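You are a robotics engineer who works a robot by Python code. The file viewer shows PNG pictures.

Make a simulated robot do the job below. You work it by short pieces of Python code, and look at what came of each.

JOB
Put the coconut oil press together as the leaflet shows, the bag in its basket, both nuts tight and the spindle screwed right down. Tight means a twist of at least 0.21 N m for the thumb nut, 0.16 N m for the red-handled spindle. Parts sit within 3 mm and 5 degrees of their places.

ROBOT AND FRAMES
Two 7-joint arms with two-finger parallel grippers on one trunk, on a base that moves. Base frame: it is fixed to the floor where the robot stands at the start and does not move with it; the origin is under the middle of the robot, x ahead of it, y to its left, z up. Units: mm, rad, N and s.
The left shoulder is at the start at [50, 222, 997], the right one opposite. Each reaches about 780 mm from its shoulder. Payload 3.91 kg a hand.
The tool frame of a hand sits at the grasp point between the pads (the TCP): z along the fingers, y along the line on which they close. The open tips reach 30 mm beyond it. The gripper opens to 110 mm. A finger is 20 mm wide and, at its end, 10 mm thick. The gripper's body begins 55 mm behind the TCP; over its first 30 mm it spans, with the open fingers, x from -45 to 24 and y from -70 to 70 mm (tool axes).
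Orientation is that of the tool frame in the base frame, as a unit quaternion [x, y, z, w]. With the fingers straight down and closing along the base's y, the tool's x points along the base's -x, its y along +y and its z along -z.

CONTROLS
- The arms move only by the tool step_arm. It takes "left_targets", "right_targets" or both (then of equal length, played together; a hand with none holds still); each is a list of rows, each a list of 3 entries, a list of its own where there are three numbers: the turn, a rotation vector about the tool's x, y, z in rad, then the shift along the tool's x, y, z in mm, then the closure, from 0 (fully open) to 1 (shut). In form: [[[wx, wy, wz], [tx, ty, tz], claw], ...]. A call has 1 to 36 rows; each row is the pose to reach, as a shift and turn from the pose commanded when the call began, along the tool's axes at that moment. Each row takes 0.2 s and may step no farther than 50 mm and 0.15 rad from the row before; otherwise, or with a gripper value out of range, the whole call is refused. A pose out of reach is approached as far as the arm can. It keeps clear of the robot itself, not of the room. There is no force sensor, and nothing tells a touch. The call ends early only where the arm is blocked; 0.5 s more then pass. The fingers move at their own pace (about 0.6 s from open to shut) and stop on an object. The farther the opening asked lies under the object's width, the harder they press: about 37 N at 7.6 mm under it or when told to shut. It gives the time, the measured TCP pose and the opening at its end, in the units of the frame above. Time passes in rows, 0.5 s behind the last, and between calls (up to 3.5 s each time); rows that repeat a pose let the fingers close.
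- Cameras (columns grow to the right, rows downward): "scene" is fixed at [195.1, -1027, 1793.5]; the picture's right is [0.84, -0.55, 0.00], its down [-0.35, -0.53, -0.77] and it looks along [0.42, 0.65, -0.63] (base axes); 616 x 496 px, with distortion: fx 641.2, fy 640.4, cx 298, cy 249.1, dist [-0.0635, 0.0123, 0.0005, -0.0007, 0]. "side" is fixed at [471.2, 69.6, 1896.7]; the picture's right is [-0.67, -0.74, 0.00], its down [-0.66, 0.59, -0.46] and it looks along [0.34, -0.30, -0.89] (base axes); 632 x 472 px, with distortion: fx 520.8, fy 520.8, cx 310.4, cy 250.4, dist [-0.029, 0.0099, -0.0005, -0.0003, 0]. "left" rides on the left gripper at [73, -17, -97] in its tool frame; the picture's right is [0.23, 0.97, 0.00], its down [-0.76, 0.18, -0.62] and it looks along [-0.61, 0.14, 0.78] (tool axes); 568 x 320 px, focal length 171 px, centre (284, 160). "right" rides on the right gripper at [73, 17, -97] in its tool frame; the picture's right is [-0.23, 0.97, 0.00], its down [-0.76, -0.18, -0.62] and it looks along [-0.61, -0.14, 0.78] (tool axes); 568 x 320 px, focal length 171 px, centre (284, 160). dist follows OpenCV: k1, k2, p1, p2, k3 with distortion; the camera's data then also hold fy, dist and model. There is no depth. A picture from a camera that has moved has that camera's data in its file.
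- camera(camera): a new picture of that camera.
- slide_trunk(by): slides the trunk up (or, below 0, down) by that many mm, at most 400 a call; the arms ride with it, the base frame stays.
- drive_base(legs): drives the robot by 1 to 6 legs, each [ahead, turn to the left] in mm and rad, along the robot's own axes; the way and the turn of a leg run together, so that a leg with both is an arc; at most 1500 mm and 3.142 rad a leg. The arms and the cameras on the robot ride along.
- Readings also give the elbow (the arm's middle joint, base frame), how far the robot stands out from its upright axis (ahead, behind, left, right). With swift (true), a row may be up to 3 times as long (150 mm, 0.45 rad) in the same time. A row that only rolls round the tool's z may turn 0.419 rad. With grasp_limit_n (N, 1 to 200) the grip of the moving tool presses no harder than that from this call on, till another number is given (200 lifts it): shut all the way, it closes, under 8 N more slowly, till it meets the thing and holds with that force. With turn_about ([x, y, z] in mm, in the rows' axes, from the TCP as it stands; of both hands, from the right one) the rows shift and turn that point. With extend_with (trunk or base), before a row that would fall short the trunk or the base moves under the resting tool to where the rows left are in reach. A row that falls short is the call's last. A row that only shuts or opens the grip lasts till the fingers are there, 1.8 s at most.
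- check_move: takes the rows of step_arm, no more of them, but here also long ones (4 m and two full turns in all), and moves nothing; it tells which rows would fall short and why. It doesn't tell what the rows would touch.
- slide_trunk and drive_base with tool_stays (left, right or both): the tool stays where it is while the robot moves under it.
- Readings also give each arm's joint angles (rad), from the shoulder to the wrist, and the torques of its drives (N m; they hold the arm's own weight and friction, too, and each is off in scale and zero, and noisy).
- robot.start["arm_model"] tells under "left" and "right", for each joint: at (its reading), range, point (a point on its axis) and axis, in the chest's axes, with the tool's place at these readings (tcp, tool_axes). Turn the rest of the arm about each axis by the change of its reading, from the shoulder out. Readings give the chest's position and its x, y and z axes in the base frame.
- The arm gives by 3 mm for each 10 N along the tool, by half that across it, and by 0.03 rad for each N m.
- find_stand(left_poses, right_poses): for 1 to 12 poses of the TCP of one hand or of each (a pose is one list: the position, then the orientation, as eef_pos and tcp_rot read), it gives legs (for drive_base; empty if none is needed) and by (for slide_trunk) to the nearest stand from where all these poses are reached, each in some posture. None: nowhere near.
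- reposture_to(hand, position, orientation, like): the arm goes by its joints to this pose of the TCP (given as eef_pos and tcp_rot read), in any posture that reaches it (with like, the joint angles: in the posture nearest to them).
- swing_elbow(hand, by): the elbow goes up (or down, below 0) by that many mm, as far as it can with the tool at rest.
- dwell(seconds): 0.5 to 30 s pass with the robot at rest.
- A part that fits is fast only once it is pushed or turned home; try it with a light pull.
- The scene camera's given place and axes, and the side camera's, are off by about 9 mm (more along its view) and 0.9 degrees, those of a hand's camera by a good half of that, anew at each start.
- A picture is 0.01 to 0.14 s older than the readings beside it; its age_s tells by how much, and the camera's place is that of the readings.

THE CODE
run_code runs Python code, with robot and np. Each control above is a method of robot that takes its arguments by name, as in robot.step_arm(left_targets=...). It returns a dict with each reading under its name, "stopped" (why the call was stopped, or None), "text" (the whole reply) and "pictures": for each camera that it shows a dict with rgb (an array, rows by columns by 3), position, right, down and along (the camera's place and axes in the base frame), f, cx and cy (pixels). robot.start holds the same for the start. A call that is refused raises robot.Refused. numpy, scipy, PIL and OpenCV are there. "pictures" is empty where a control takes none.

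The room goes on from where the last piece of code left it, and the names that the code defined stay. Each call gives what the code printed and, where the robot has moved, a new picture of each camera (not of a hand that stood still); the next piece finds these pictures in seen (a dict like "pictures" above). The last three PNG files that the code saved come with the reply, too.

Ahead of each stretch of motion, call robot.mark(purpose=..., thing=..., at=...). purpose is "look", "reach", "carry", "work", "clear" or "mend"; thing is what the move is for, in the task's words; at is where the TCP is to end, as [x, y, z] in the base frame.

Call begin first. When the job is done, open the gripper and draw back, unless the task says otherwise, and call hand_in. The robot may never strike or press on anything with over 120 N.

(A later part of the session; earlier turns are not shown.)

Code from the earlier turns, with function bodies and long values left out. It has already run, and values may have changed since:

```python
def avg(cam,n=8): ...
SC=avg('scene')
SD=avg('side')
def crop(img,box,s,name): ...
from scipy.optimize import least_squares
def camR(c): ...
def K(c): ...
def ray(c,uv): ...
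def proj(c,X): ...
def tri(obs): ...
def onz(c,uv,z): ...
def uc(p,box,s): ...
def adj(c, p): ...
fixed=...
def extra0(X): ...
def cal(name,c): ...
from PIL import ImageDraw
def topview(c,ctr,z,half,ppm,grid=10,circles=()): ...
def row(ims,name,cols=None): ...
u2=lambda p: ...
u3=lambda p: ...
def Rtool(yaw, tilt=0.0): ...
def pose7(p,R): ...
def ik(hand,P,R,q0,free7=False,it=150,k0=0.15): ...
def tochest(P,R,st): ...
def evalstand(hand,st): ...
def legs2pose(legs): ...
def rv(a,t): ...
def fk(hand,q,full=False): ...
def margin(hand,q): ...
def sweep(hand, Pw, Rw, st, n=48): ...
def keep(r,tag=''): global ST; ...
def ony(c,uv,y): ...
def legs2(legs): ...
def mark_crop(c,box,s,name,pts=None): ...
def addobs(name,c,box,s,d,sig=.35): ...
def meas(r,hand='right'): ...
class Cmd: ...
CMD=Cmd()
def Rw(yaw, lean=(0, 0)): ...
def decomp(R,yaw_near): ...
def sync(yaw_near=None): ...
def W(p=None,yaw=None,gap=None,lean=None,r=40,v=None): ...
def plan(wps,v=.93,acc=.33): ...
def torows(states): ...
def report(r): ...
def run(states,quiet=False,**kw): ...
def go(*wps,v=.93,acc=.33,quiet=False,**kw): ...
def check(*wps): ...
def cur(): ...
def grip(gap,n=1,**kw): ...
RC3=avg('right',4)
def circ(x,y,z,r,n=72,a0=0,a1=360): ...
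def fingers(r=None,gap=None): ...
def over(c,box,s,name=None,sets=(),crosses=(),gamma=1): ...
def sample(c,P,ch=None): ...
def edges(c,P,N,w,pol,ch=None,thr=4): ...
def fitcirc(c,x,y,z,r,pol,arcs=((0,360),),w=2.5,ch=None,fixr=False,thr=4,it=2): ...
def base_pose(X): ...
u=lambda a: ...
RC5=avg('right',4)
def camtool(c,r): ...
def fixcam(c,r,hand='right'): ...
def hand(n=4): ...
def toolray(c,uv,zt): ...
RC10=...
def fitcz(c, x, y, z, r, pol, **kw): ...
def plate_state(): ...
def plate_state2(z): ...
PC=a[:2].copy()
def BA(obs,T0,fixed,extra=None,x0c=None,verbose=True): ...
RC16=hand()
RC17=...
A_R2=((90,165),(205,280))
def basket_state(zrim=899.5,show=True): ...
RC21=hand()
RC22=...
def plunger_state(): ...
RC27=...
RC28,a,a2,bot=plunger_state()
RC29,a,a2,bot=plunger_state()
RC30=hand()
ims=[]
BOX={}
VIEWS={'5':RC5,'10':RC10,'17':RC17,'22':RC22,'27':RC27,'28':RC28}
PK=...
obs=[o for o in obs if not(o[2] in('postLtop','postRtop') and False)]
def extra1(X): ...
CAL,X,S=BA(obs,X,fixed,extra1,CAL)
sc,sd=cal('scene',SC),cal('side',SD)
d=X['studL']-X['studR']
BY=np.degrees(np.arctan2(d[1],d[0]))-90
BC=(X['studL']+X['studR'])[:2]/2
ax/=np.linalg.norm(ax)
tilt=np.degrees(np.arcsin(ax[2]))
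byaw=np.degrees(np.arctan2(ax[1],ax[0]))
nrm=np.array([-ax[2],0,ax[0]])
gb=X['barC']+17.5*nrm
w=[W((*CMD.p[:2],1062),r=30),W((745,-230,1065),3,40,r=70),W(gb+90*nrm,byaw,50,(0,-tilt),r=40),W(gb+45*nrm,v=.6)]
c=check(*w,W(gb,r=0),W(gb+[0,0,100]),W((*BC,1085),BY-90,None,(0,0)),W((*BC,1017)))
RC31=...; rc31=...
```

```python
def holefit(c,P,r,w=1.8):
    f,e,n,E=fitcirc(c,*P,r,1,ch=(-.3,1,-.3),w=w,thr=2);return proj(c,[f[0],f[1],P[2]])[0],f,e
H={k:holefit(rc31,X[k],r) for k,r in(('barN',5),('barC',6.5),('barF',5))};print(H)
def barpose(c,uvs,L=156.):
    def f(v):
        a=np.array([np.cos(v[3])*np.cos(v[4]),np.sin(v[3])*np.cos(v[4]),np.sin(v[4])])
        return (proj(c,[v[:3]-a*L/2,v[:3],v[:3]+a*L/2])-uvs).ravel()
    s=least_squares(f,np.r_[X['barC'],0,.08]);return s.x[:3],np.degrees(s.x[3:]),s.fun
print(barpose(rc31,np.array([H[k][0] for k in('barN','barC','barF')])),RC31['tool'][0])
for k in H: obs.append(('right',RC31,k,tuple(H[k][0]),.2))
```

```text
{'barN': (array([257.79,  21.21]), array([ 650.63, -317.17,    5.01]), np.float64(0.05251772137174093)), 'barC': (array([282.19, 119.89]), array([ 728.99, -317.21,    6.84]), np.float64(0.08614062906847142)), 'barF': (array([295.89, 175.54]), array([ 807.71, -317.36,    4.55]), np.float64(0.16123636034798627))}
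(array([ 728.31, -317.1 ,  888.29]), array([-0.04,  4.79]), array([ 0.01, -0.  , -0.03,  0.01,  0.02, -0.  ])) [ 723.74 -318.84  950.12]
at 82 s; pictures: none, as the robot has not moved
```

```python
st=plan([W(CMD.p+[3.2,1.5,-44.8],gap=42,lean=(0,-4.8),v=.4)]);s=st[-1].copy();s[6]=0
r=run(np.vstack([st,st[-1],s]),grasp_limit_n=35)
RC32=hand();rc32=cal('right',RC32)
over(rc32,(200,0,380,200),5,'a.png',[],[X[k] for k in('barN','barC','barF')])
def toolcam(C):
    c=cal('right',C);p,R=C['tool'];F=np.diag([1.,-1,-1])   # frame: x tool x, y = -tool y, z = -tool z (up)
    d=dict(c);d['position']=F@R.T@(c['position']-p);d['right'],d['down'],d['along']=camR(c)@R@F;return d
tc=toolcam(RC32)
for z in(-16.5,-17.5,-18.5):
    print(z,[fitcirc(tc,x,0,z,r,1,ch=(-.3,1,-.3),w=2.5,thr=2,arcs=ar)[0] for x,r,ar in((77.5,5,((0,360),)),(0,6.7,((0,360),)))])
```

```text
6 rows
t=84.2 stop=None pos=[ 727.5 -316.2  904.2] d=[ 0.53 -1.28 -0.36] yaw=0.23 dyaw=0.13 lean=[-0.1  -4.93] gap=31.8 chest=[265.6, -164.2, 1138.2]
  q=[0.677, 2.21, -1.248, 2.384, -1.63, 0.88, -1.984] tq=[-0.73, 5.9, 6.0, -0.32, 0.14, 0.0, -0.03] el=[589.0, -510.7, 1267.9]
-16.5 [array([78.35, -0.54,  5.  ]), array([ 0.39, -0.12,  6.66])]
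-17.5 [array([78.4 , -0.37,  5.04]), array([-0.26,  0.05,  6.72])]
-18.5 [array([78.44, -0.2 ,  5.09]), array([-0.91,  0.22,  6.78])]
at 84 s; pictures: scene, right, side, a.png
```

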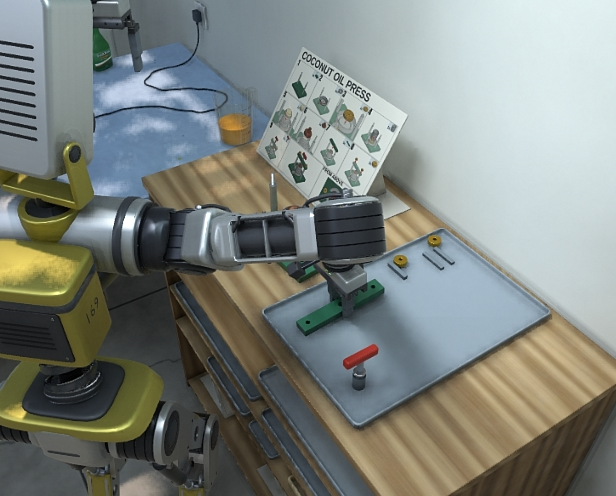

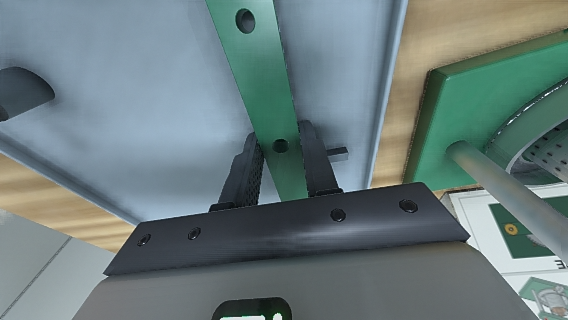

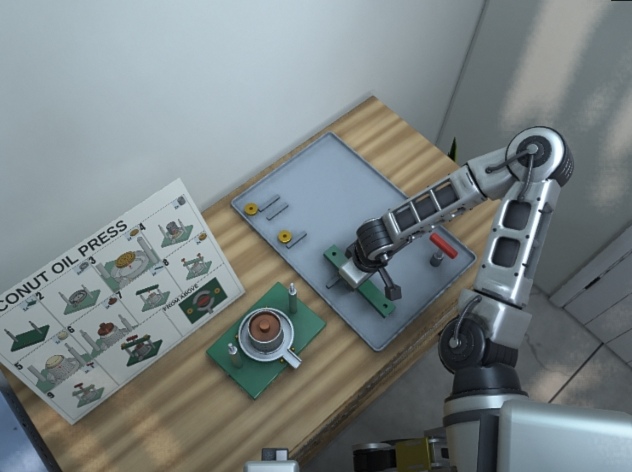

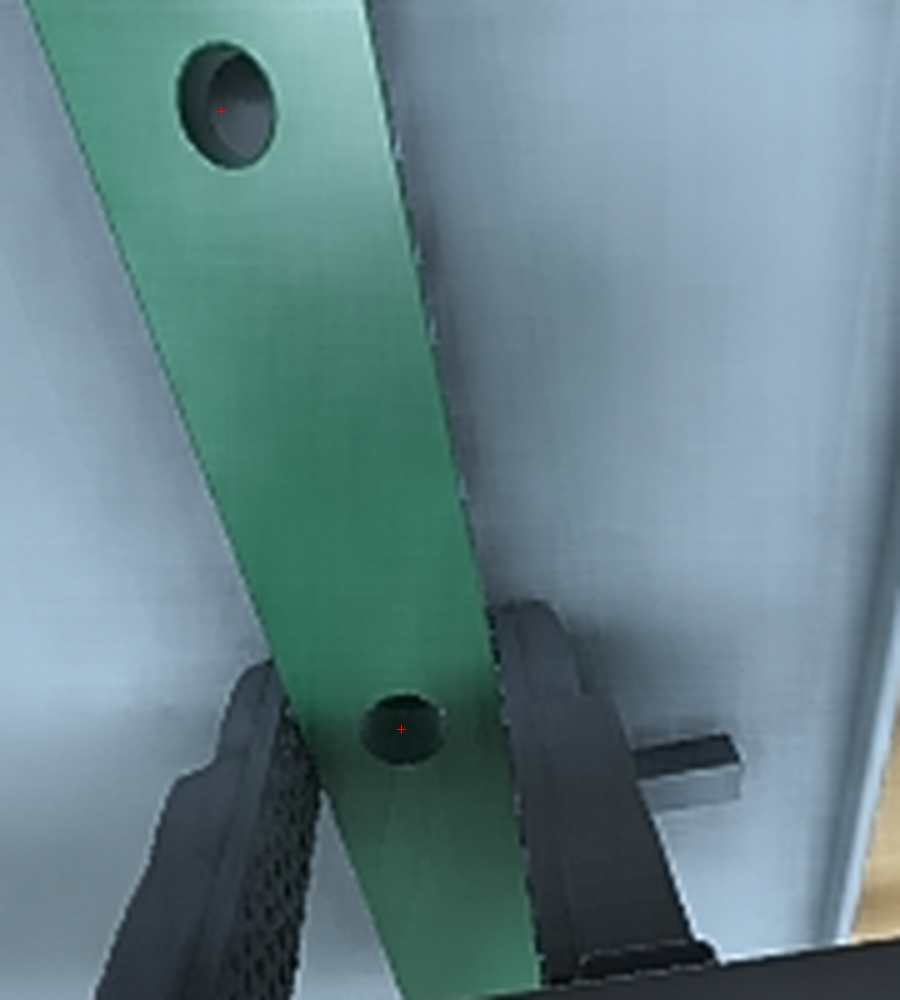

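```python
w=[W(CMD.p+[0,0,45],r=25,v=.5),W((735,-300,1065),-45,None,(0,0),r=60),W((*BC,1080),BY-89.7,r=20),W((*(BC+[-.5,.7]),1054),v=.25)]
st=plan(w);print(st[:,:6].round(1))
c=check(*w,W((*BC,1015)))
def bar_state():
    C=hand();c=cal('right',C);p,R=C['tool'];tc=toolcam(C)
    h=[fitcirc(tc,x,0,-16.5,r,1,ch=(-.3,1,-.3),w=2,thr=2)[0] for x,r in((78.3,5),(0.4,6.7))];print('holes in tool',h)
    hw=[p+R@[a[0],-a[1],16.5] for a in h];print('holes',hw,'far',2*hw[1]-hw[0])
    return C,c,hw
if 'every row' in c['text']:
    robot.mark(purpose='carry',thing='crossbar of the press',at=[*BC.tolist(),1016])
    r=go(*w,v=.85,acc=.25)
    RC33,rc33,hw=bar_state()
    over(rc33,(130,0,420,215),6,'a.png',[circ(*X['studL'],3),circ(*X['shL'],7.8),circ(*X['panc'],55.4)],[X[k] for k in('pinFL','pinFR','pinBL','pinBR','cFL','cBL','cFR','cBR','studR')])
```

```text
[[ 727.  -314.9  912.8    0.1    0.    -4.8]
 [ 727.  -314.9  934.7   -0.     0.    -4.8]
 [ 727.8 -313.3  961.9   -4.7    0.    -4.3]
 [ 729.2 -310.9  981.   -12.2    0.    -3.5]
 [ 730.5 -308.4 1000.1  -19.7    0.    -2.7]
 [ 731.8 -305.9 1019.3  -27.1    0.    -1.9]
 [ 733.2 -303.4 1038.4  -34.6    0.    -1.1]
 [ 735.3 -294.3 1054.7  -42.1    0.    -0.4]
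 [ 739.  -271.4 1065.1  -49.6    0.    -0.1]
 [ 744.3 -235.3 1069.6  -57.1    0.     0. ]
 [ 750.1 -195.3 1072.5  -64.7    0.     0. ]
 [ 755.9 -155.2 1075.4  -72.2    0.     0. ]
 [ 761.3 -118.  1078.   -79.2    0.     0. ]
 [ 764.7  -93.4 1075.   -83.8    0.     0. ]
 [ 764.9  -90.2 1061.8  -84.3    0.     0. ]
 [ 764.7  -90.  1054.   -84.3    0.     0. ]]
17 rows: every row is in reach
17 rows
t=88.0 stop=None pos=[ 763.2  -90.8 1054. ] d=[-1.5  -0.79  0.  ] yaw=-84.41 dyaw=-0.09 lean=[0.16 0.01] gap=31.8 chest=[266.0, -164.0, 1138.1]
  q=[-0.298, 2.323, 0.255, 1.934, -0.918, 1.229, -0.356] tq=[10.35, 5.47, 7.9, -3.3, 0.03, 0.1, -0.05] el=[680.0, -353.0, 1330.1]
holes in tool [array([78.19, -0.4 ,  5.01]), array([ 0.98, -0.38,  7.11])]
holes [array([ 756.32,  -13.04, 1038.12]), array([ 763.82,  -89.88, 1037.86])] far [ 771.31 -166.73 1037.59]
at 88 s; pictures: scene, right, side, a.png
```

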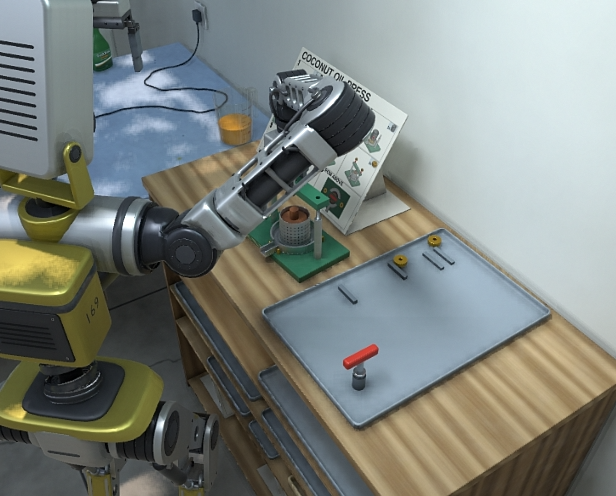

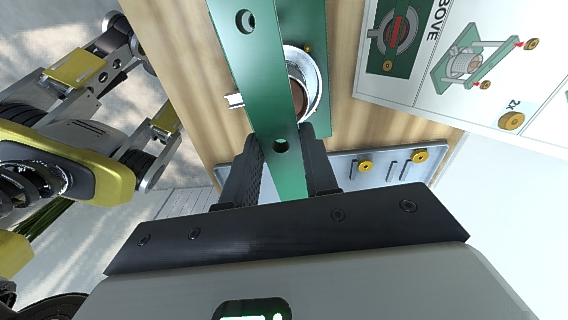

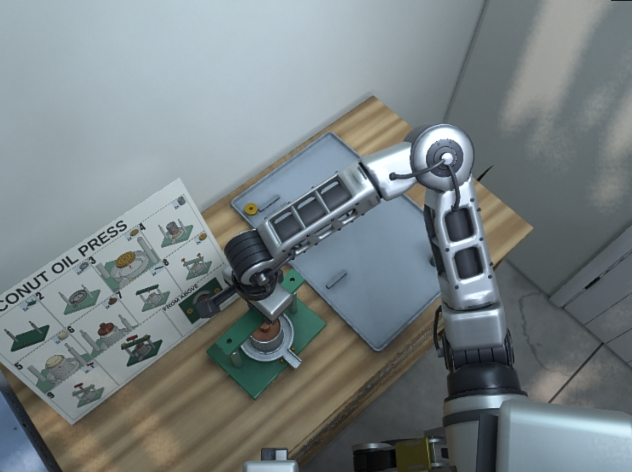

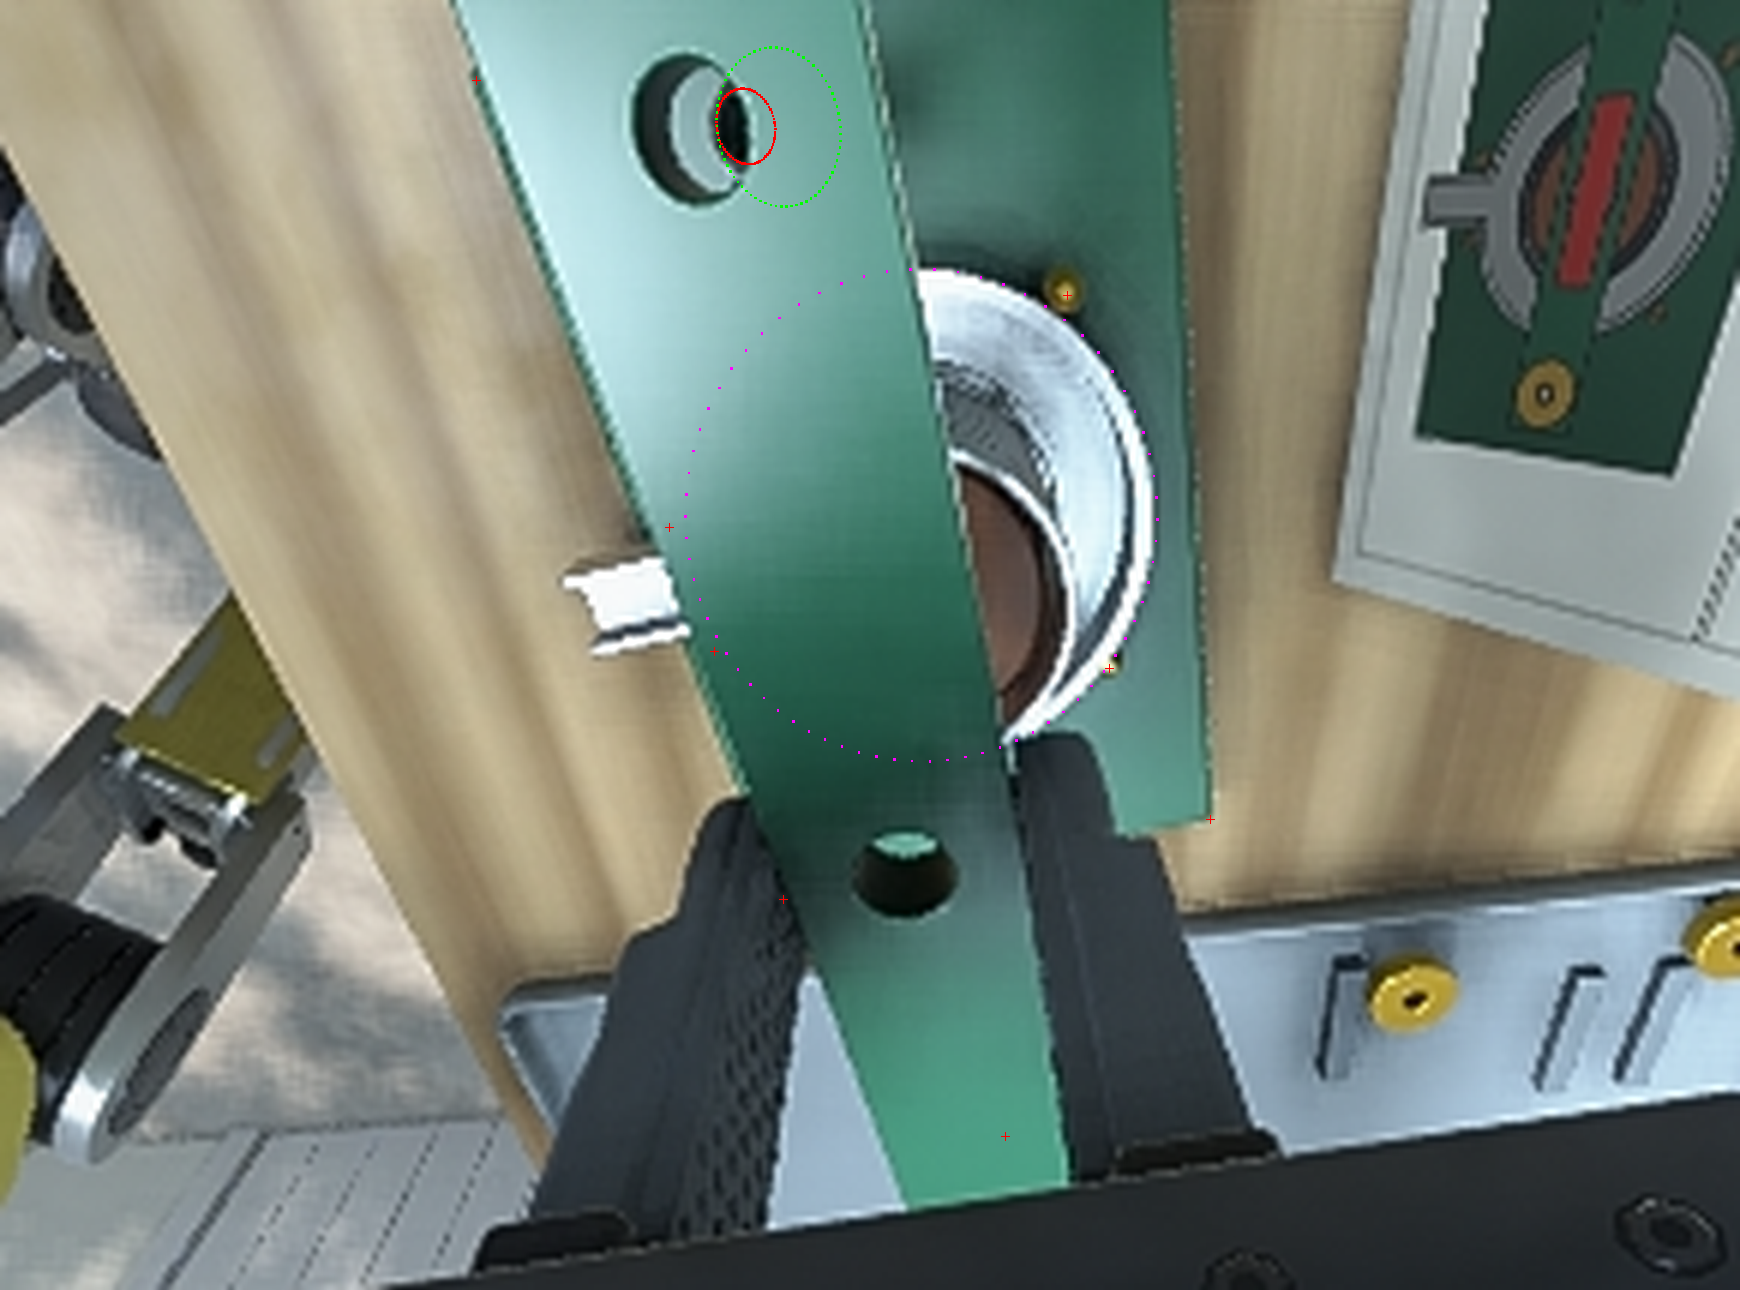

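```python
r=go(W(CMD.p+[1.3,.1,-4.5],yaw=CMD.yaw+.1,v=.06),acc=.1)
RC34,rc34,hw=bar_state()
hb=hw[0]-[0,0,16]
row([over(rc34,(225,0,275,45),16,None,[circ(*X['studL'],3),circ(*hb,5),circ(*hb[:2],X['studL'][2],3)]),over(rc34,(280,30,350,150),6,None,[circ(*X['panc'],55.4)],[X[k] for k in('pinBL','pinBR','cBR')])],'a.png')
```

```text
2 rows
t=88.7 stop=None pos=[ 767.   -91.6 1050.8] d=[ 1.   -1.69  1.3 ] yaw=-84.41 dyaw=-0.19 lean=[0.16 0.01] gap=31.8 chest=[266.0, -164.1, 1138.1]
  q=[-0.311, 2.323, 0.253, 1.929, -0.923, 1.218, -0.36] tq=[9.42, 5.64, 8.05, -2.93, -0.07, 0.01, 0.04] el=[677.9, -354.3, 1330.8]
holes in tool [array([78.21, -0.39,  4.99]), array([ 0.91, -0.35,  7.07])]
holes [array([ 759.85,  -13.53, 1034.87]), array([ 767.32,  -90.46, 1034.58])] far [ 774.79 -167.4  1034.3 ]
at 89 s; pictures: scene, right, side, a.png
```

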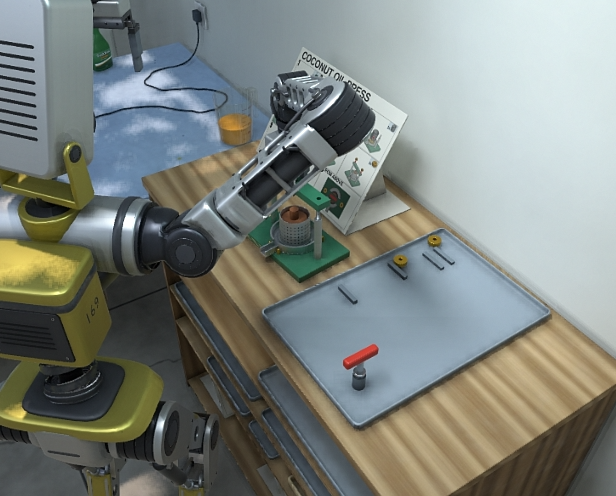

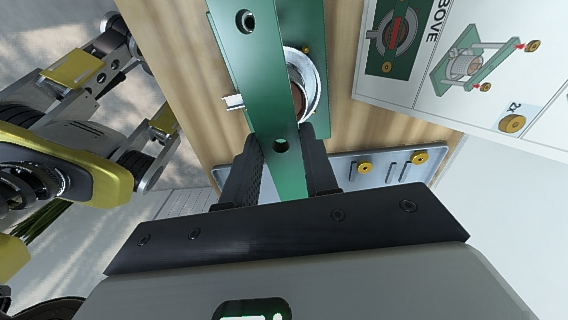

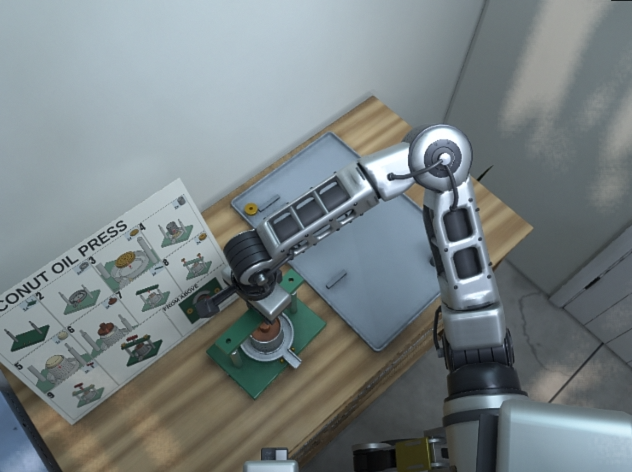

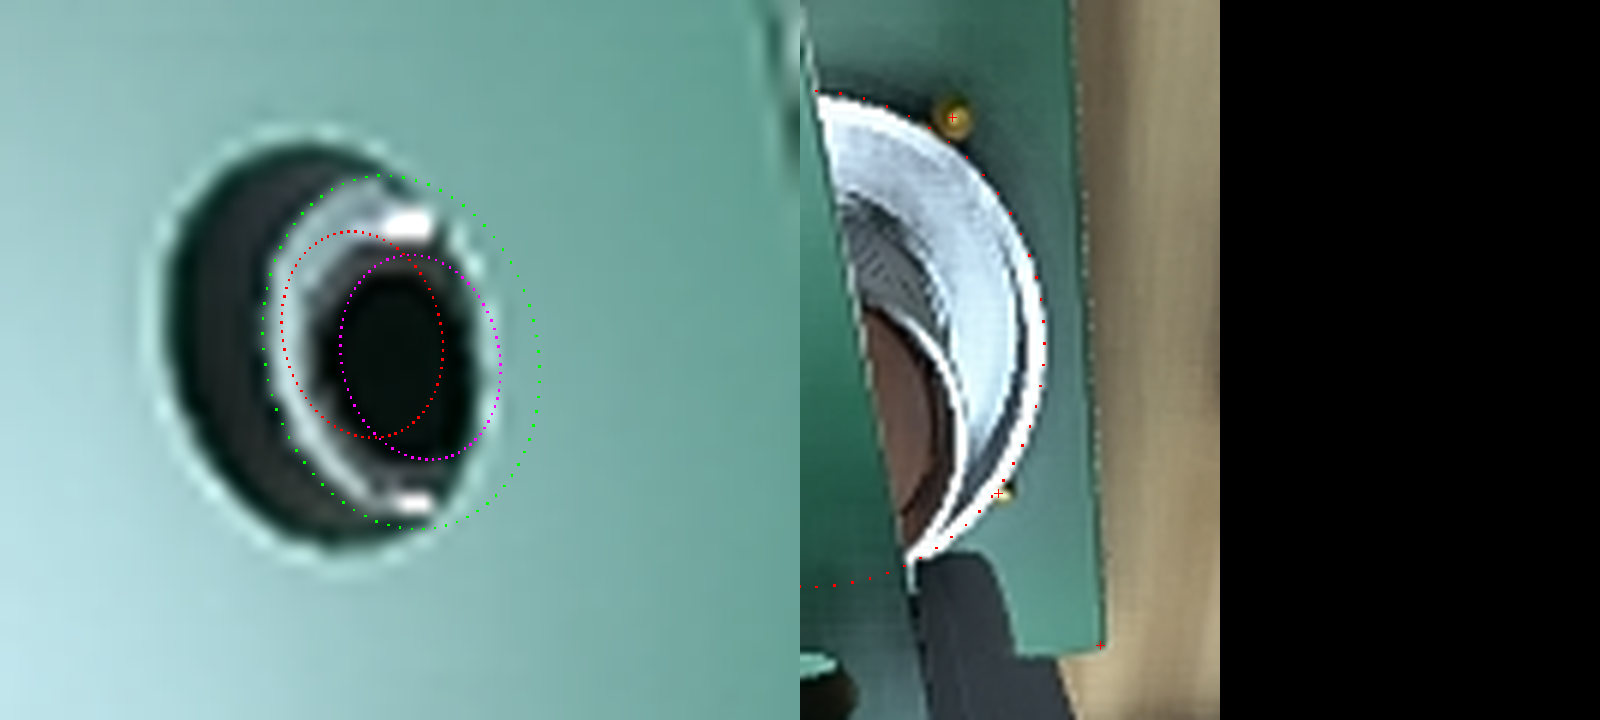

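```python
r=go(W(CMD.p+[-.3,0,-10],v=.07),acc=.1)
RC35,rc35,hw=bar_state();SC35=avg('scene',3);SD35=avg('side',3)
hb=hw[0]-[0,0,16]
row([over(rc35,(225,0,275,45),14,None,[circ(*hb[:2],X['studL'][2],3)]),over(cal('scene',SC35),(285,175,345,235),10),over(cal('side',SD35),(200,260,320,380),5)],'a.png')
```

```text
4 rows
t=90.0 stop=None pos=[ 765.3  -90.7 1040.9] d=[-0.4  -0.79  1.4 ] yaw=-84.25 dyaw=-0.03 lean=[0.15 0.17] gap=31.8 chest=[265.7, -164.1, 1138.1]
  q=[-0.332, 2.32, 0.248, 1.941, -0.939, 1.192, -0.353] tq=[9.57, 5.76, 8.54, -3.52, -0.34, 0.01, -0.22] el=[683.8, -351.7, 1327.2]
holes in tool [array([78.21, -0.39,  5.  ]), array([ 0.97, -0.37,  7.11])]
holes [array([ 758.15,  -12.75, 1024.56]), array([ 765.81,  -89.62, 1024.36])] far [ 773.47 -166.48 1024.16]
at 90 s; pictures: scene, right, side
```

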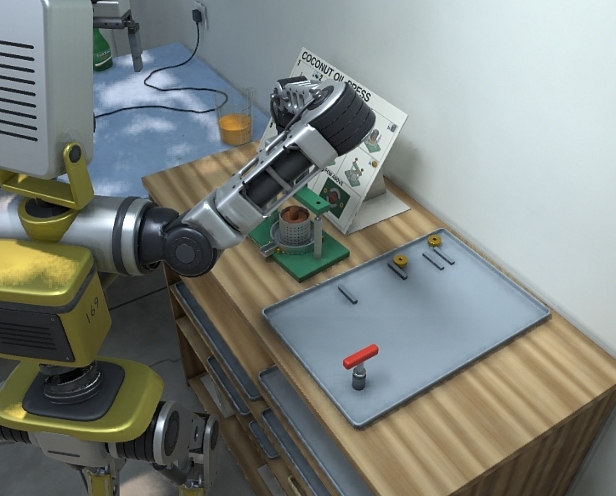

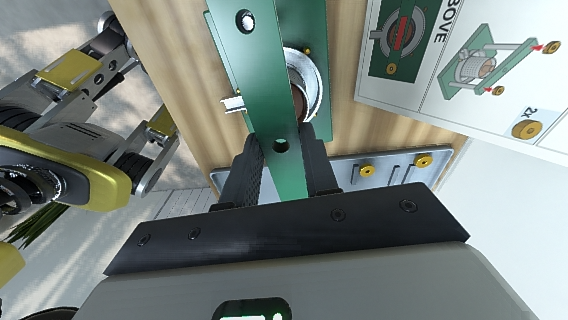

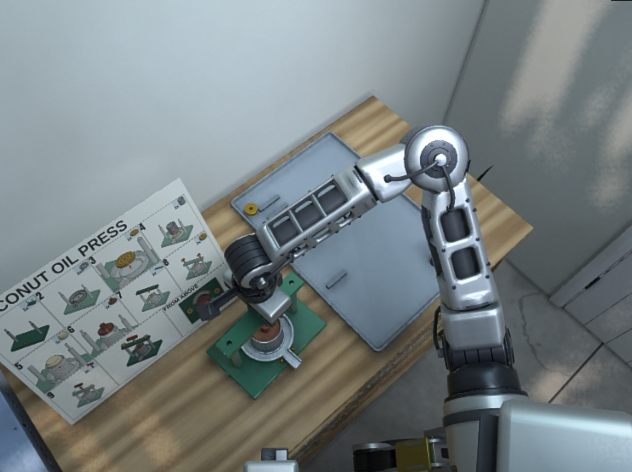

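```python
r=go(W(CMD.p+[-.2,0,-26.3],v=.14),acc=.1)
RC36,rc36,hw=bar_state();SC36=avg('scene',3);SD36=avg('side',3)
row([over(rc36,(220,0,280,60),10),over(cal('scene',SC36),(285,185,345,245),10,None,[],[X['shR'],X['studR']]),over(cal('side',SD36),(200,260,320,380),5)],'a.png')
```

```text
5 rows
t=91.2 stop=None pos=[ 766.7  -90.4 1017.3] d=[ 1.2  -0.49  4.1 ] yaw=-84.49 dyaw=-0.27 lean=[-0.16 -0.01] gap=31.8 chest=[265.1, -164.2, 1138.2]
  q=[-0.386, 2.32, 0.234, 1.96, -0.977, 1.126, -0.328] tq=[8.06, 5.71, 7.24, -2.86, -0.29, -0.27, -0.32] el=[689.7, -345.7, 1321.8]
holes in tool [array([78.17,  0.32,  5.46]), array([ 0.79, -0.35,  6.95])]
holes [array([ 758.92,  -12.81, 1000.5 ]), array([ 767.05,  -89.77, 1000.78])] far [ 775.18 -166.72 1001.06]
at 91 s; pictures: scene, right, side, a.png
```

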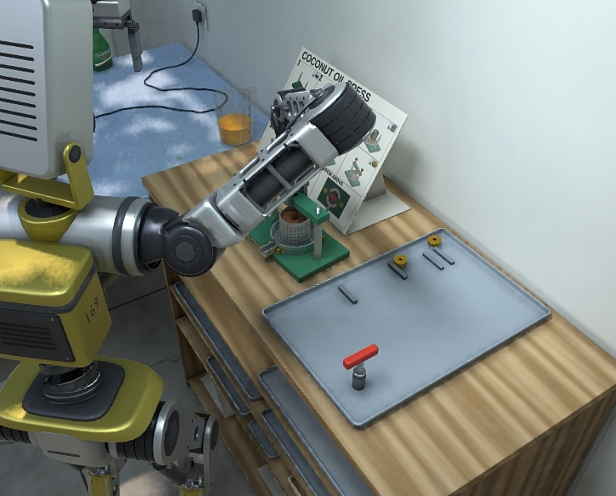

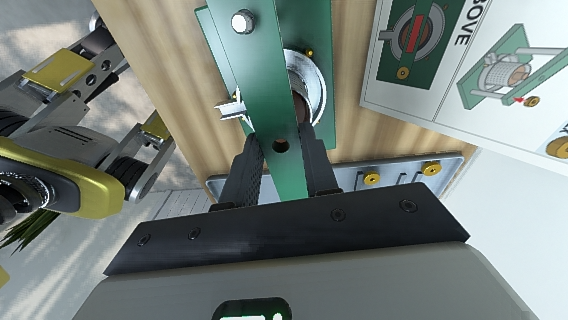

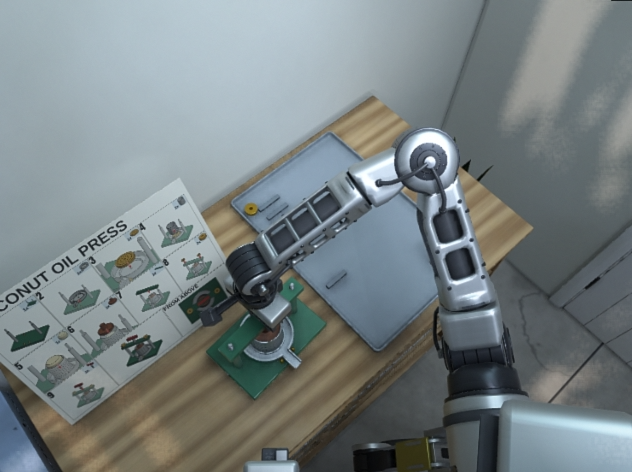

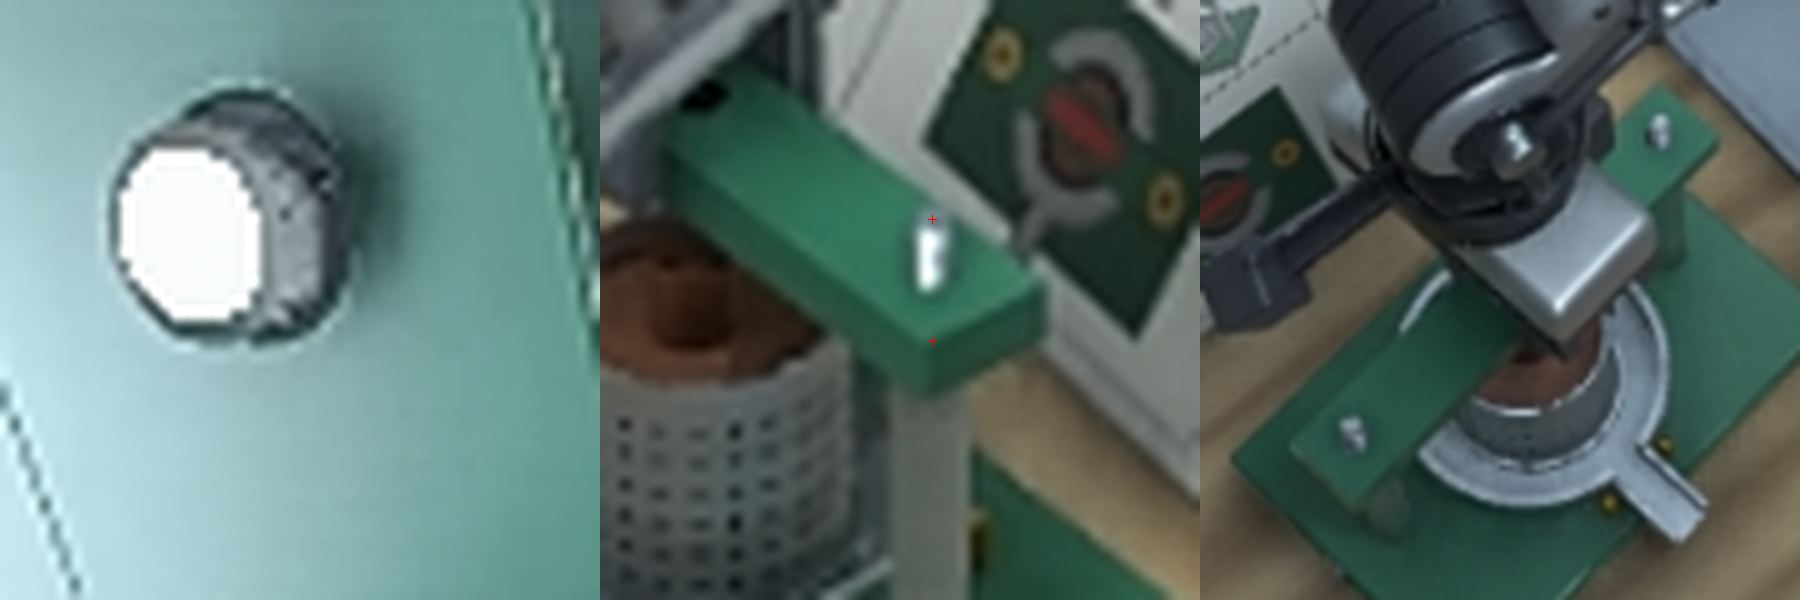

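```python
ims=[]
for z in (868,872):
    for c in (cal('right',RC16),cal('right',RC3),sc,cal('right',RC33)):
        ims.append(topview(c,(912,-282),z,48,4.8,grid=5))
row(ims,'a.png',4)
ims=[]
for z in (868,872):
    for c in (cal('right',RC21),cal('right',RC16),sc,cal('right',RC33)):
        ims.append(topview(c,(1018,-278),z,48,4.8,grid=5))
row(ims,'b.png',4)
```

```text
at 91 s; pictures: a.png, b.png
```

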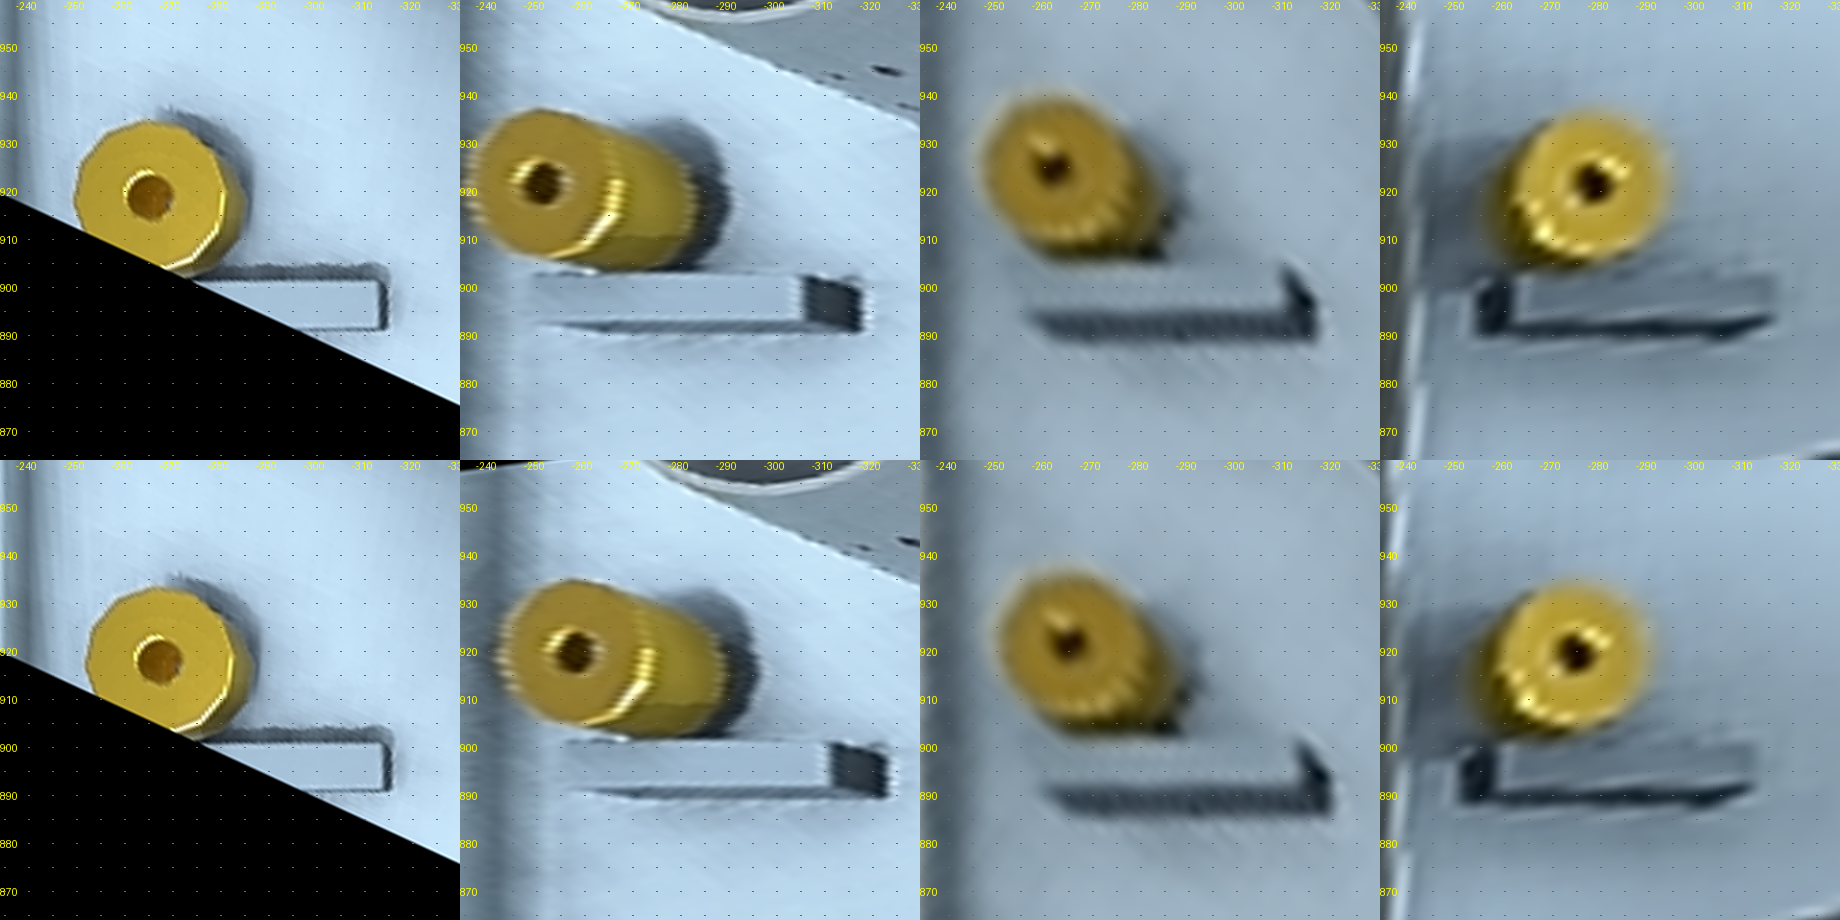

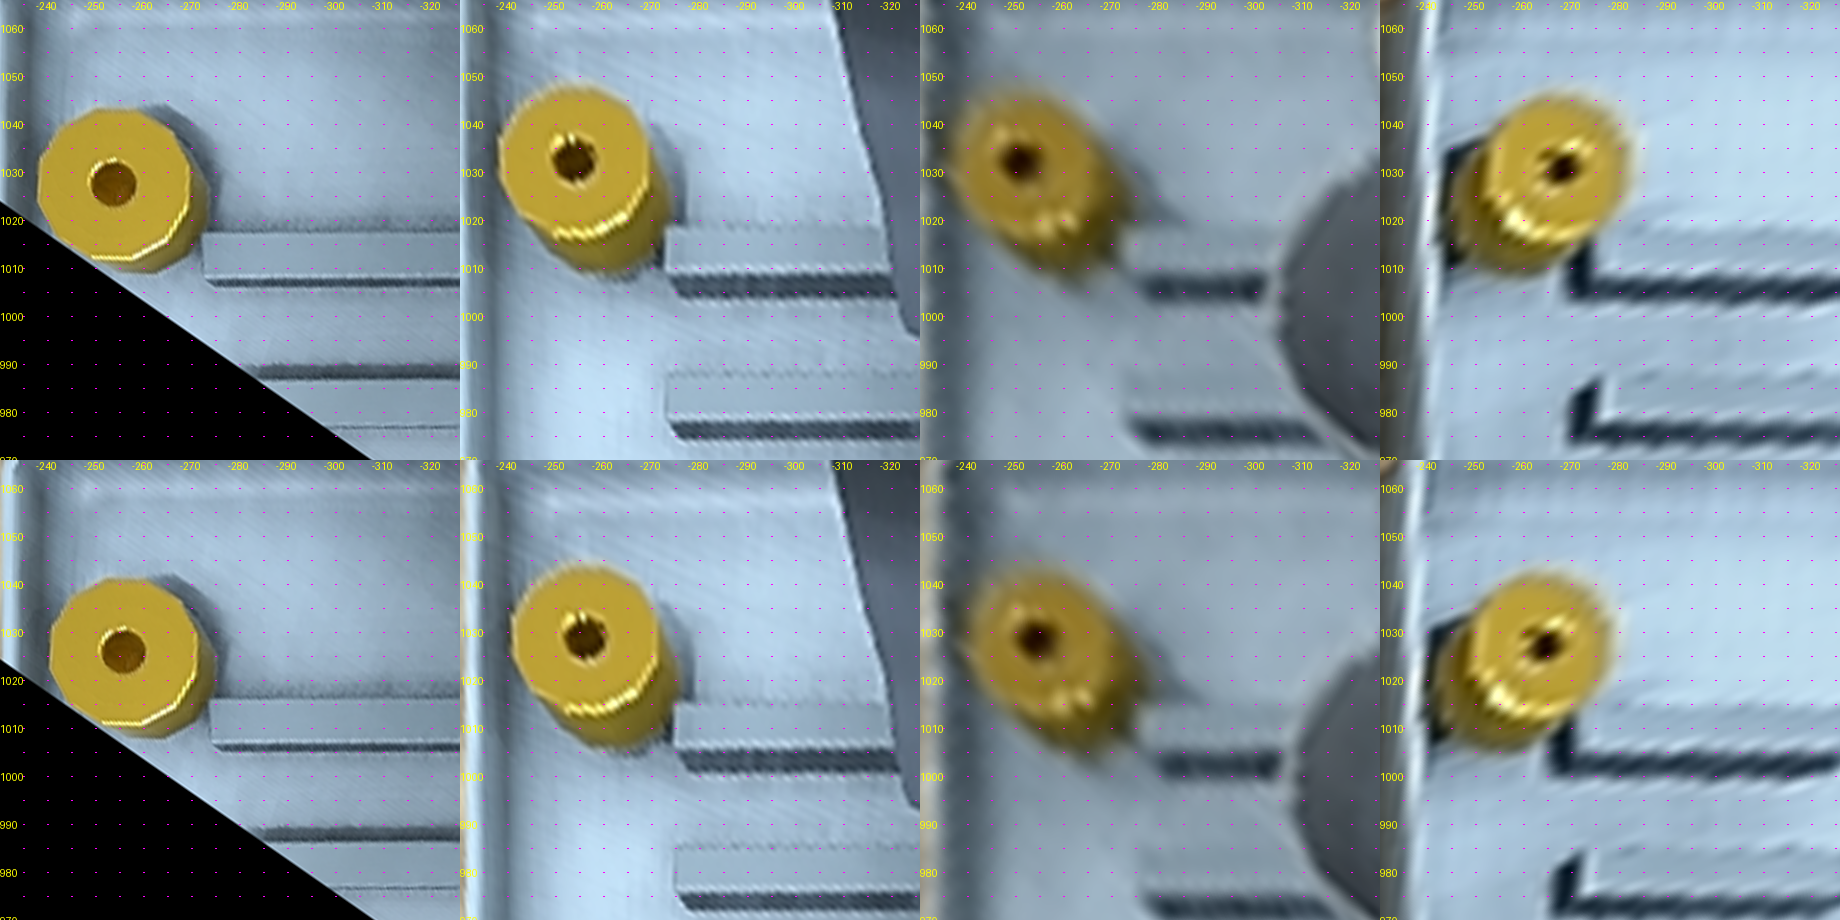

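```python
robot.mark(purpose='clear',thing='crossbar of the press',at=[*BC.tolist(),1065])
s=cur();s[6]=46;s[2]+=1.5
r=run([s],quiet=True)
n1=X['nut1'][:2]
w=[W((*CMD.p[:2],1065),r=25),W((850,-170,1060),-45,40,r=70),W((*n1,965),0,37,r=30),W((*n1,922),v=.5)]
c=check(*w,W((*n1,898)))
if 'every row' in c['text']:
    robot.mark(purpose='reach',thing='thumb nut',at=[*n1.tolist(),899])
    r=go(*w)
    RC37=hand();rc37=cal('right',RC37);SD37=avg('side',4);SC37=avg('scene',4)
    row([topview(rc37,n1,878.6,40,10,grid=5,circles=[(*n1,15),(*n1,4.2)]),over(rc37,(230,80,350,180),8)],'a.png')
    row([topview(cal(k,c),BC,999.5,110,4,circles=[(*X['studL'][:2],5),(*X['studR'][:2],5),(*BC,6.7)]) for k,c in(('side',SD37),('scene',SC37))],'b.png')
```

```text
16 rows: every row is in reach
15 rows
t=95.3 stop=None pos=[ 917.1 -271.5  920.2] d=[ 0.51 -0.73 -1.8 ] yaw=-0.11 dyaw=-0.11 lean=[0.23 0.11] gap=37.4 chest=[265.7, -164.2, 1138.1]
  q=[0.077, 1.656, -0.258, 1.515, -1.468, 1.393, -2.37] tq=[5.4, 10.9, 8.38, -0.25, 0.18, 0.02, 0.07] el=[700.4, -454.1, 1159.4]
at 95 s; pictures: scene, right, side, a.png, b.png
```

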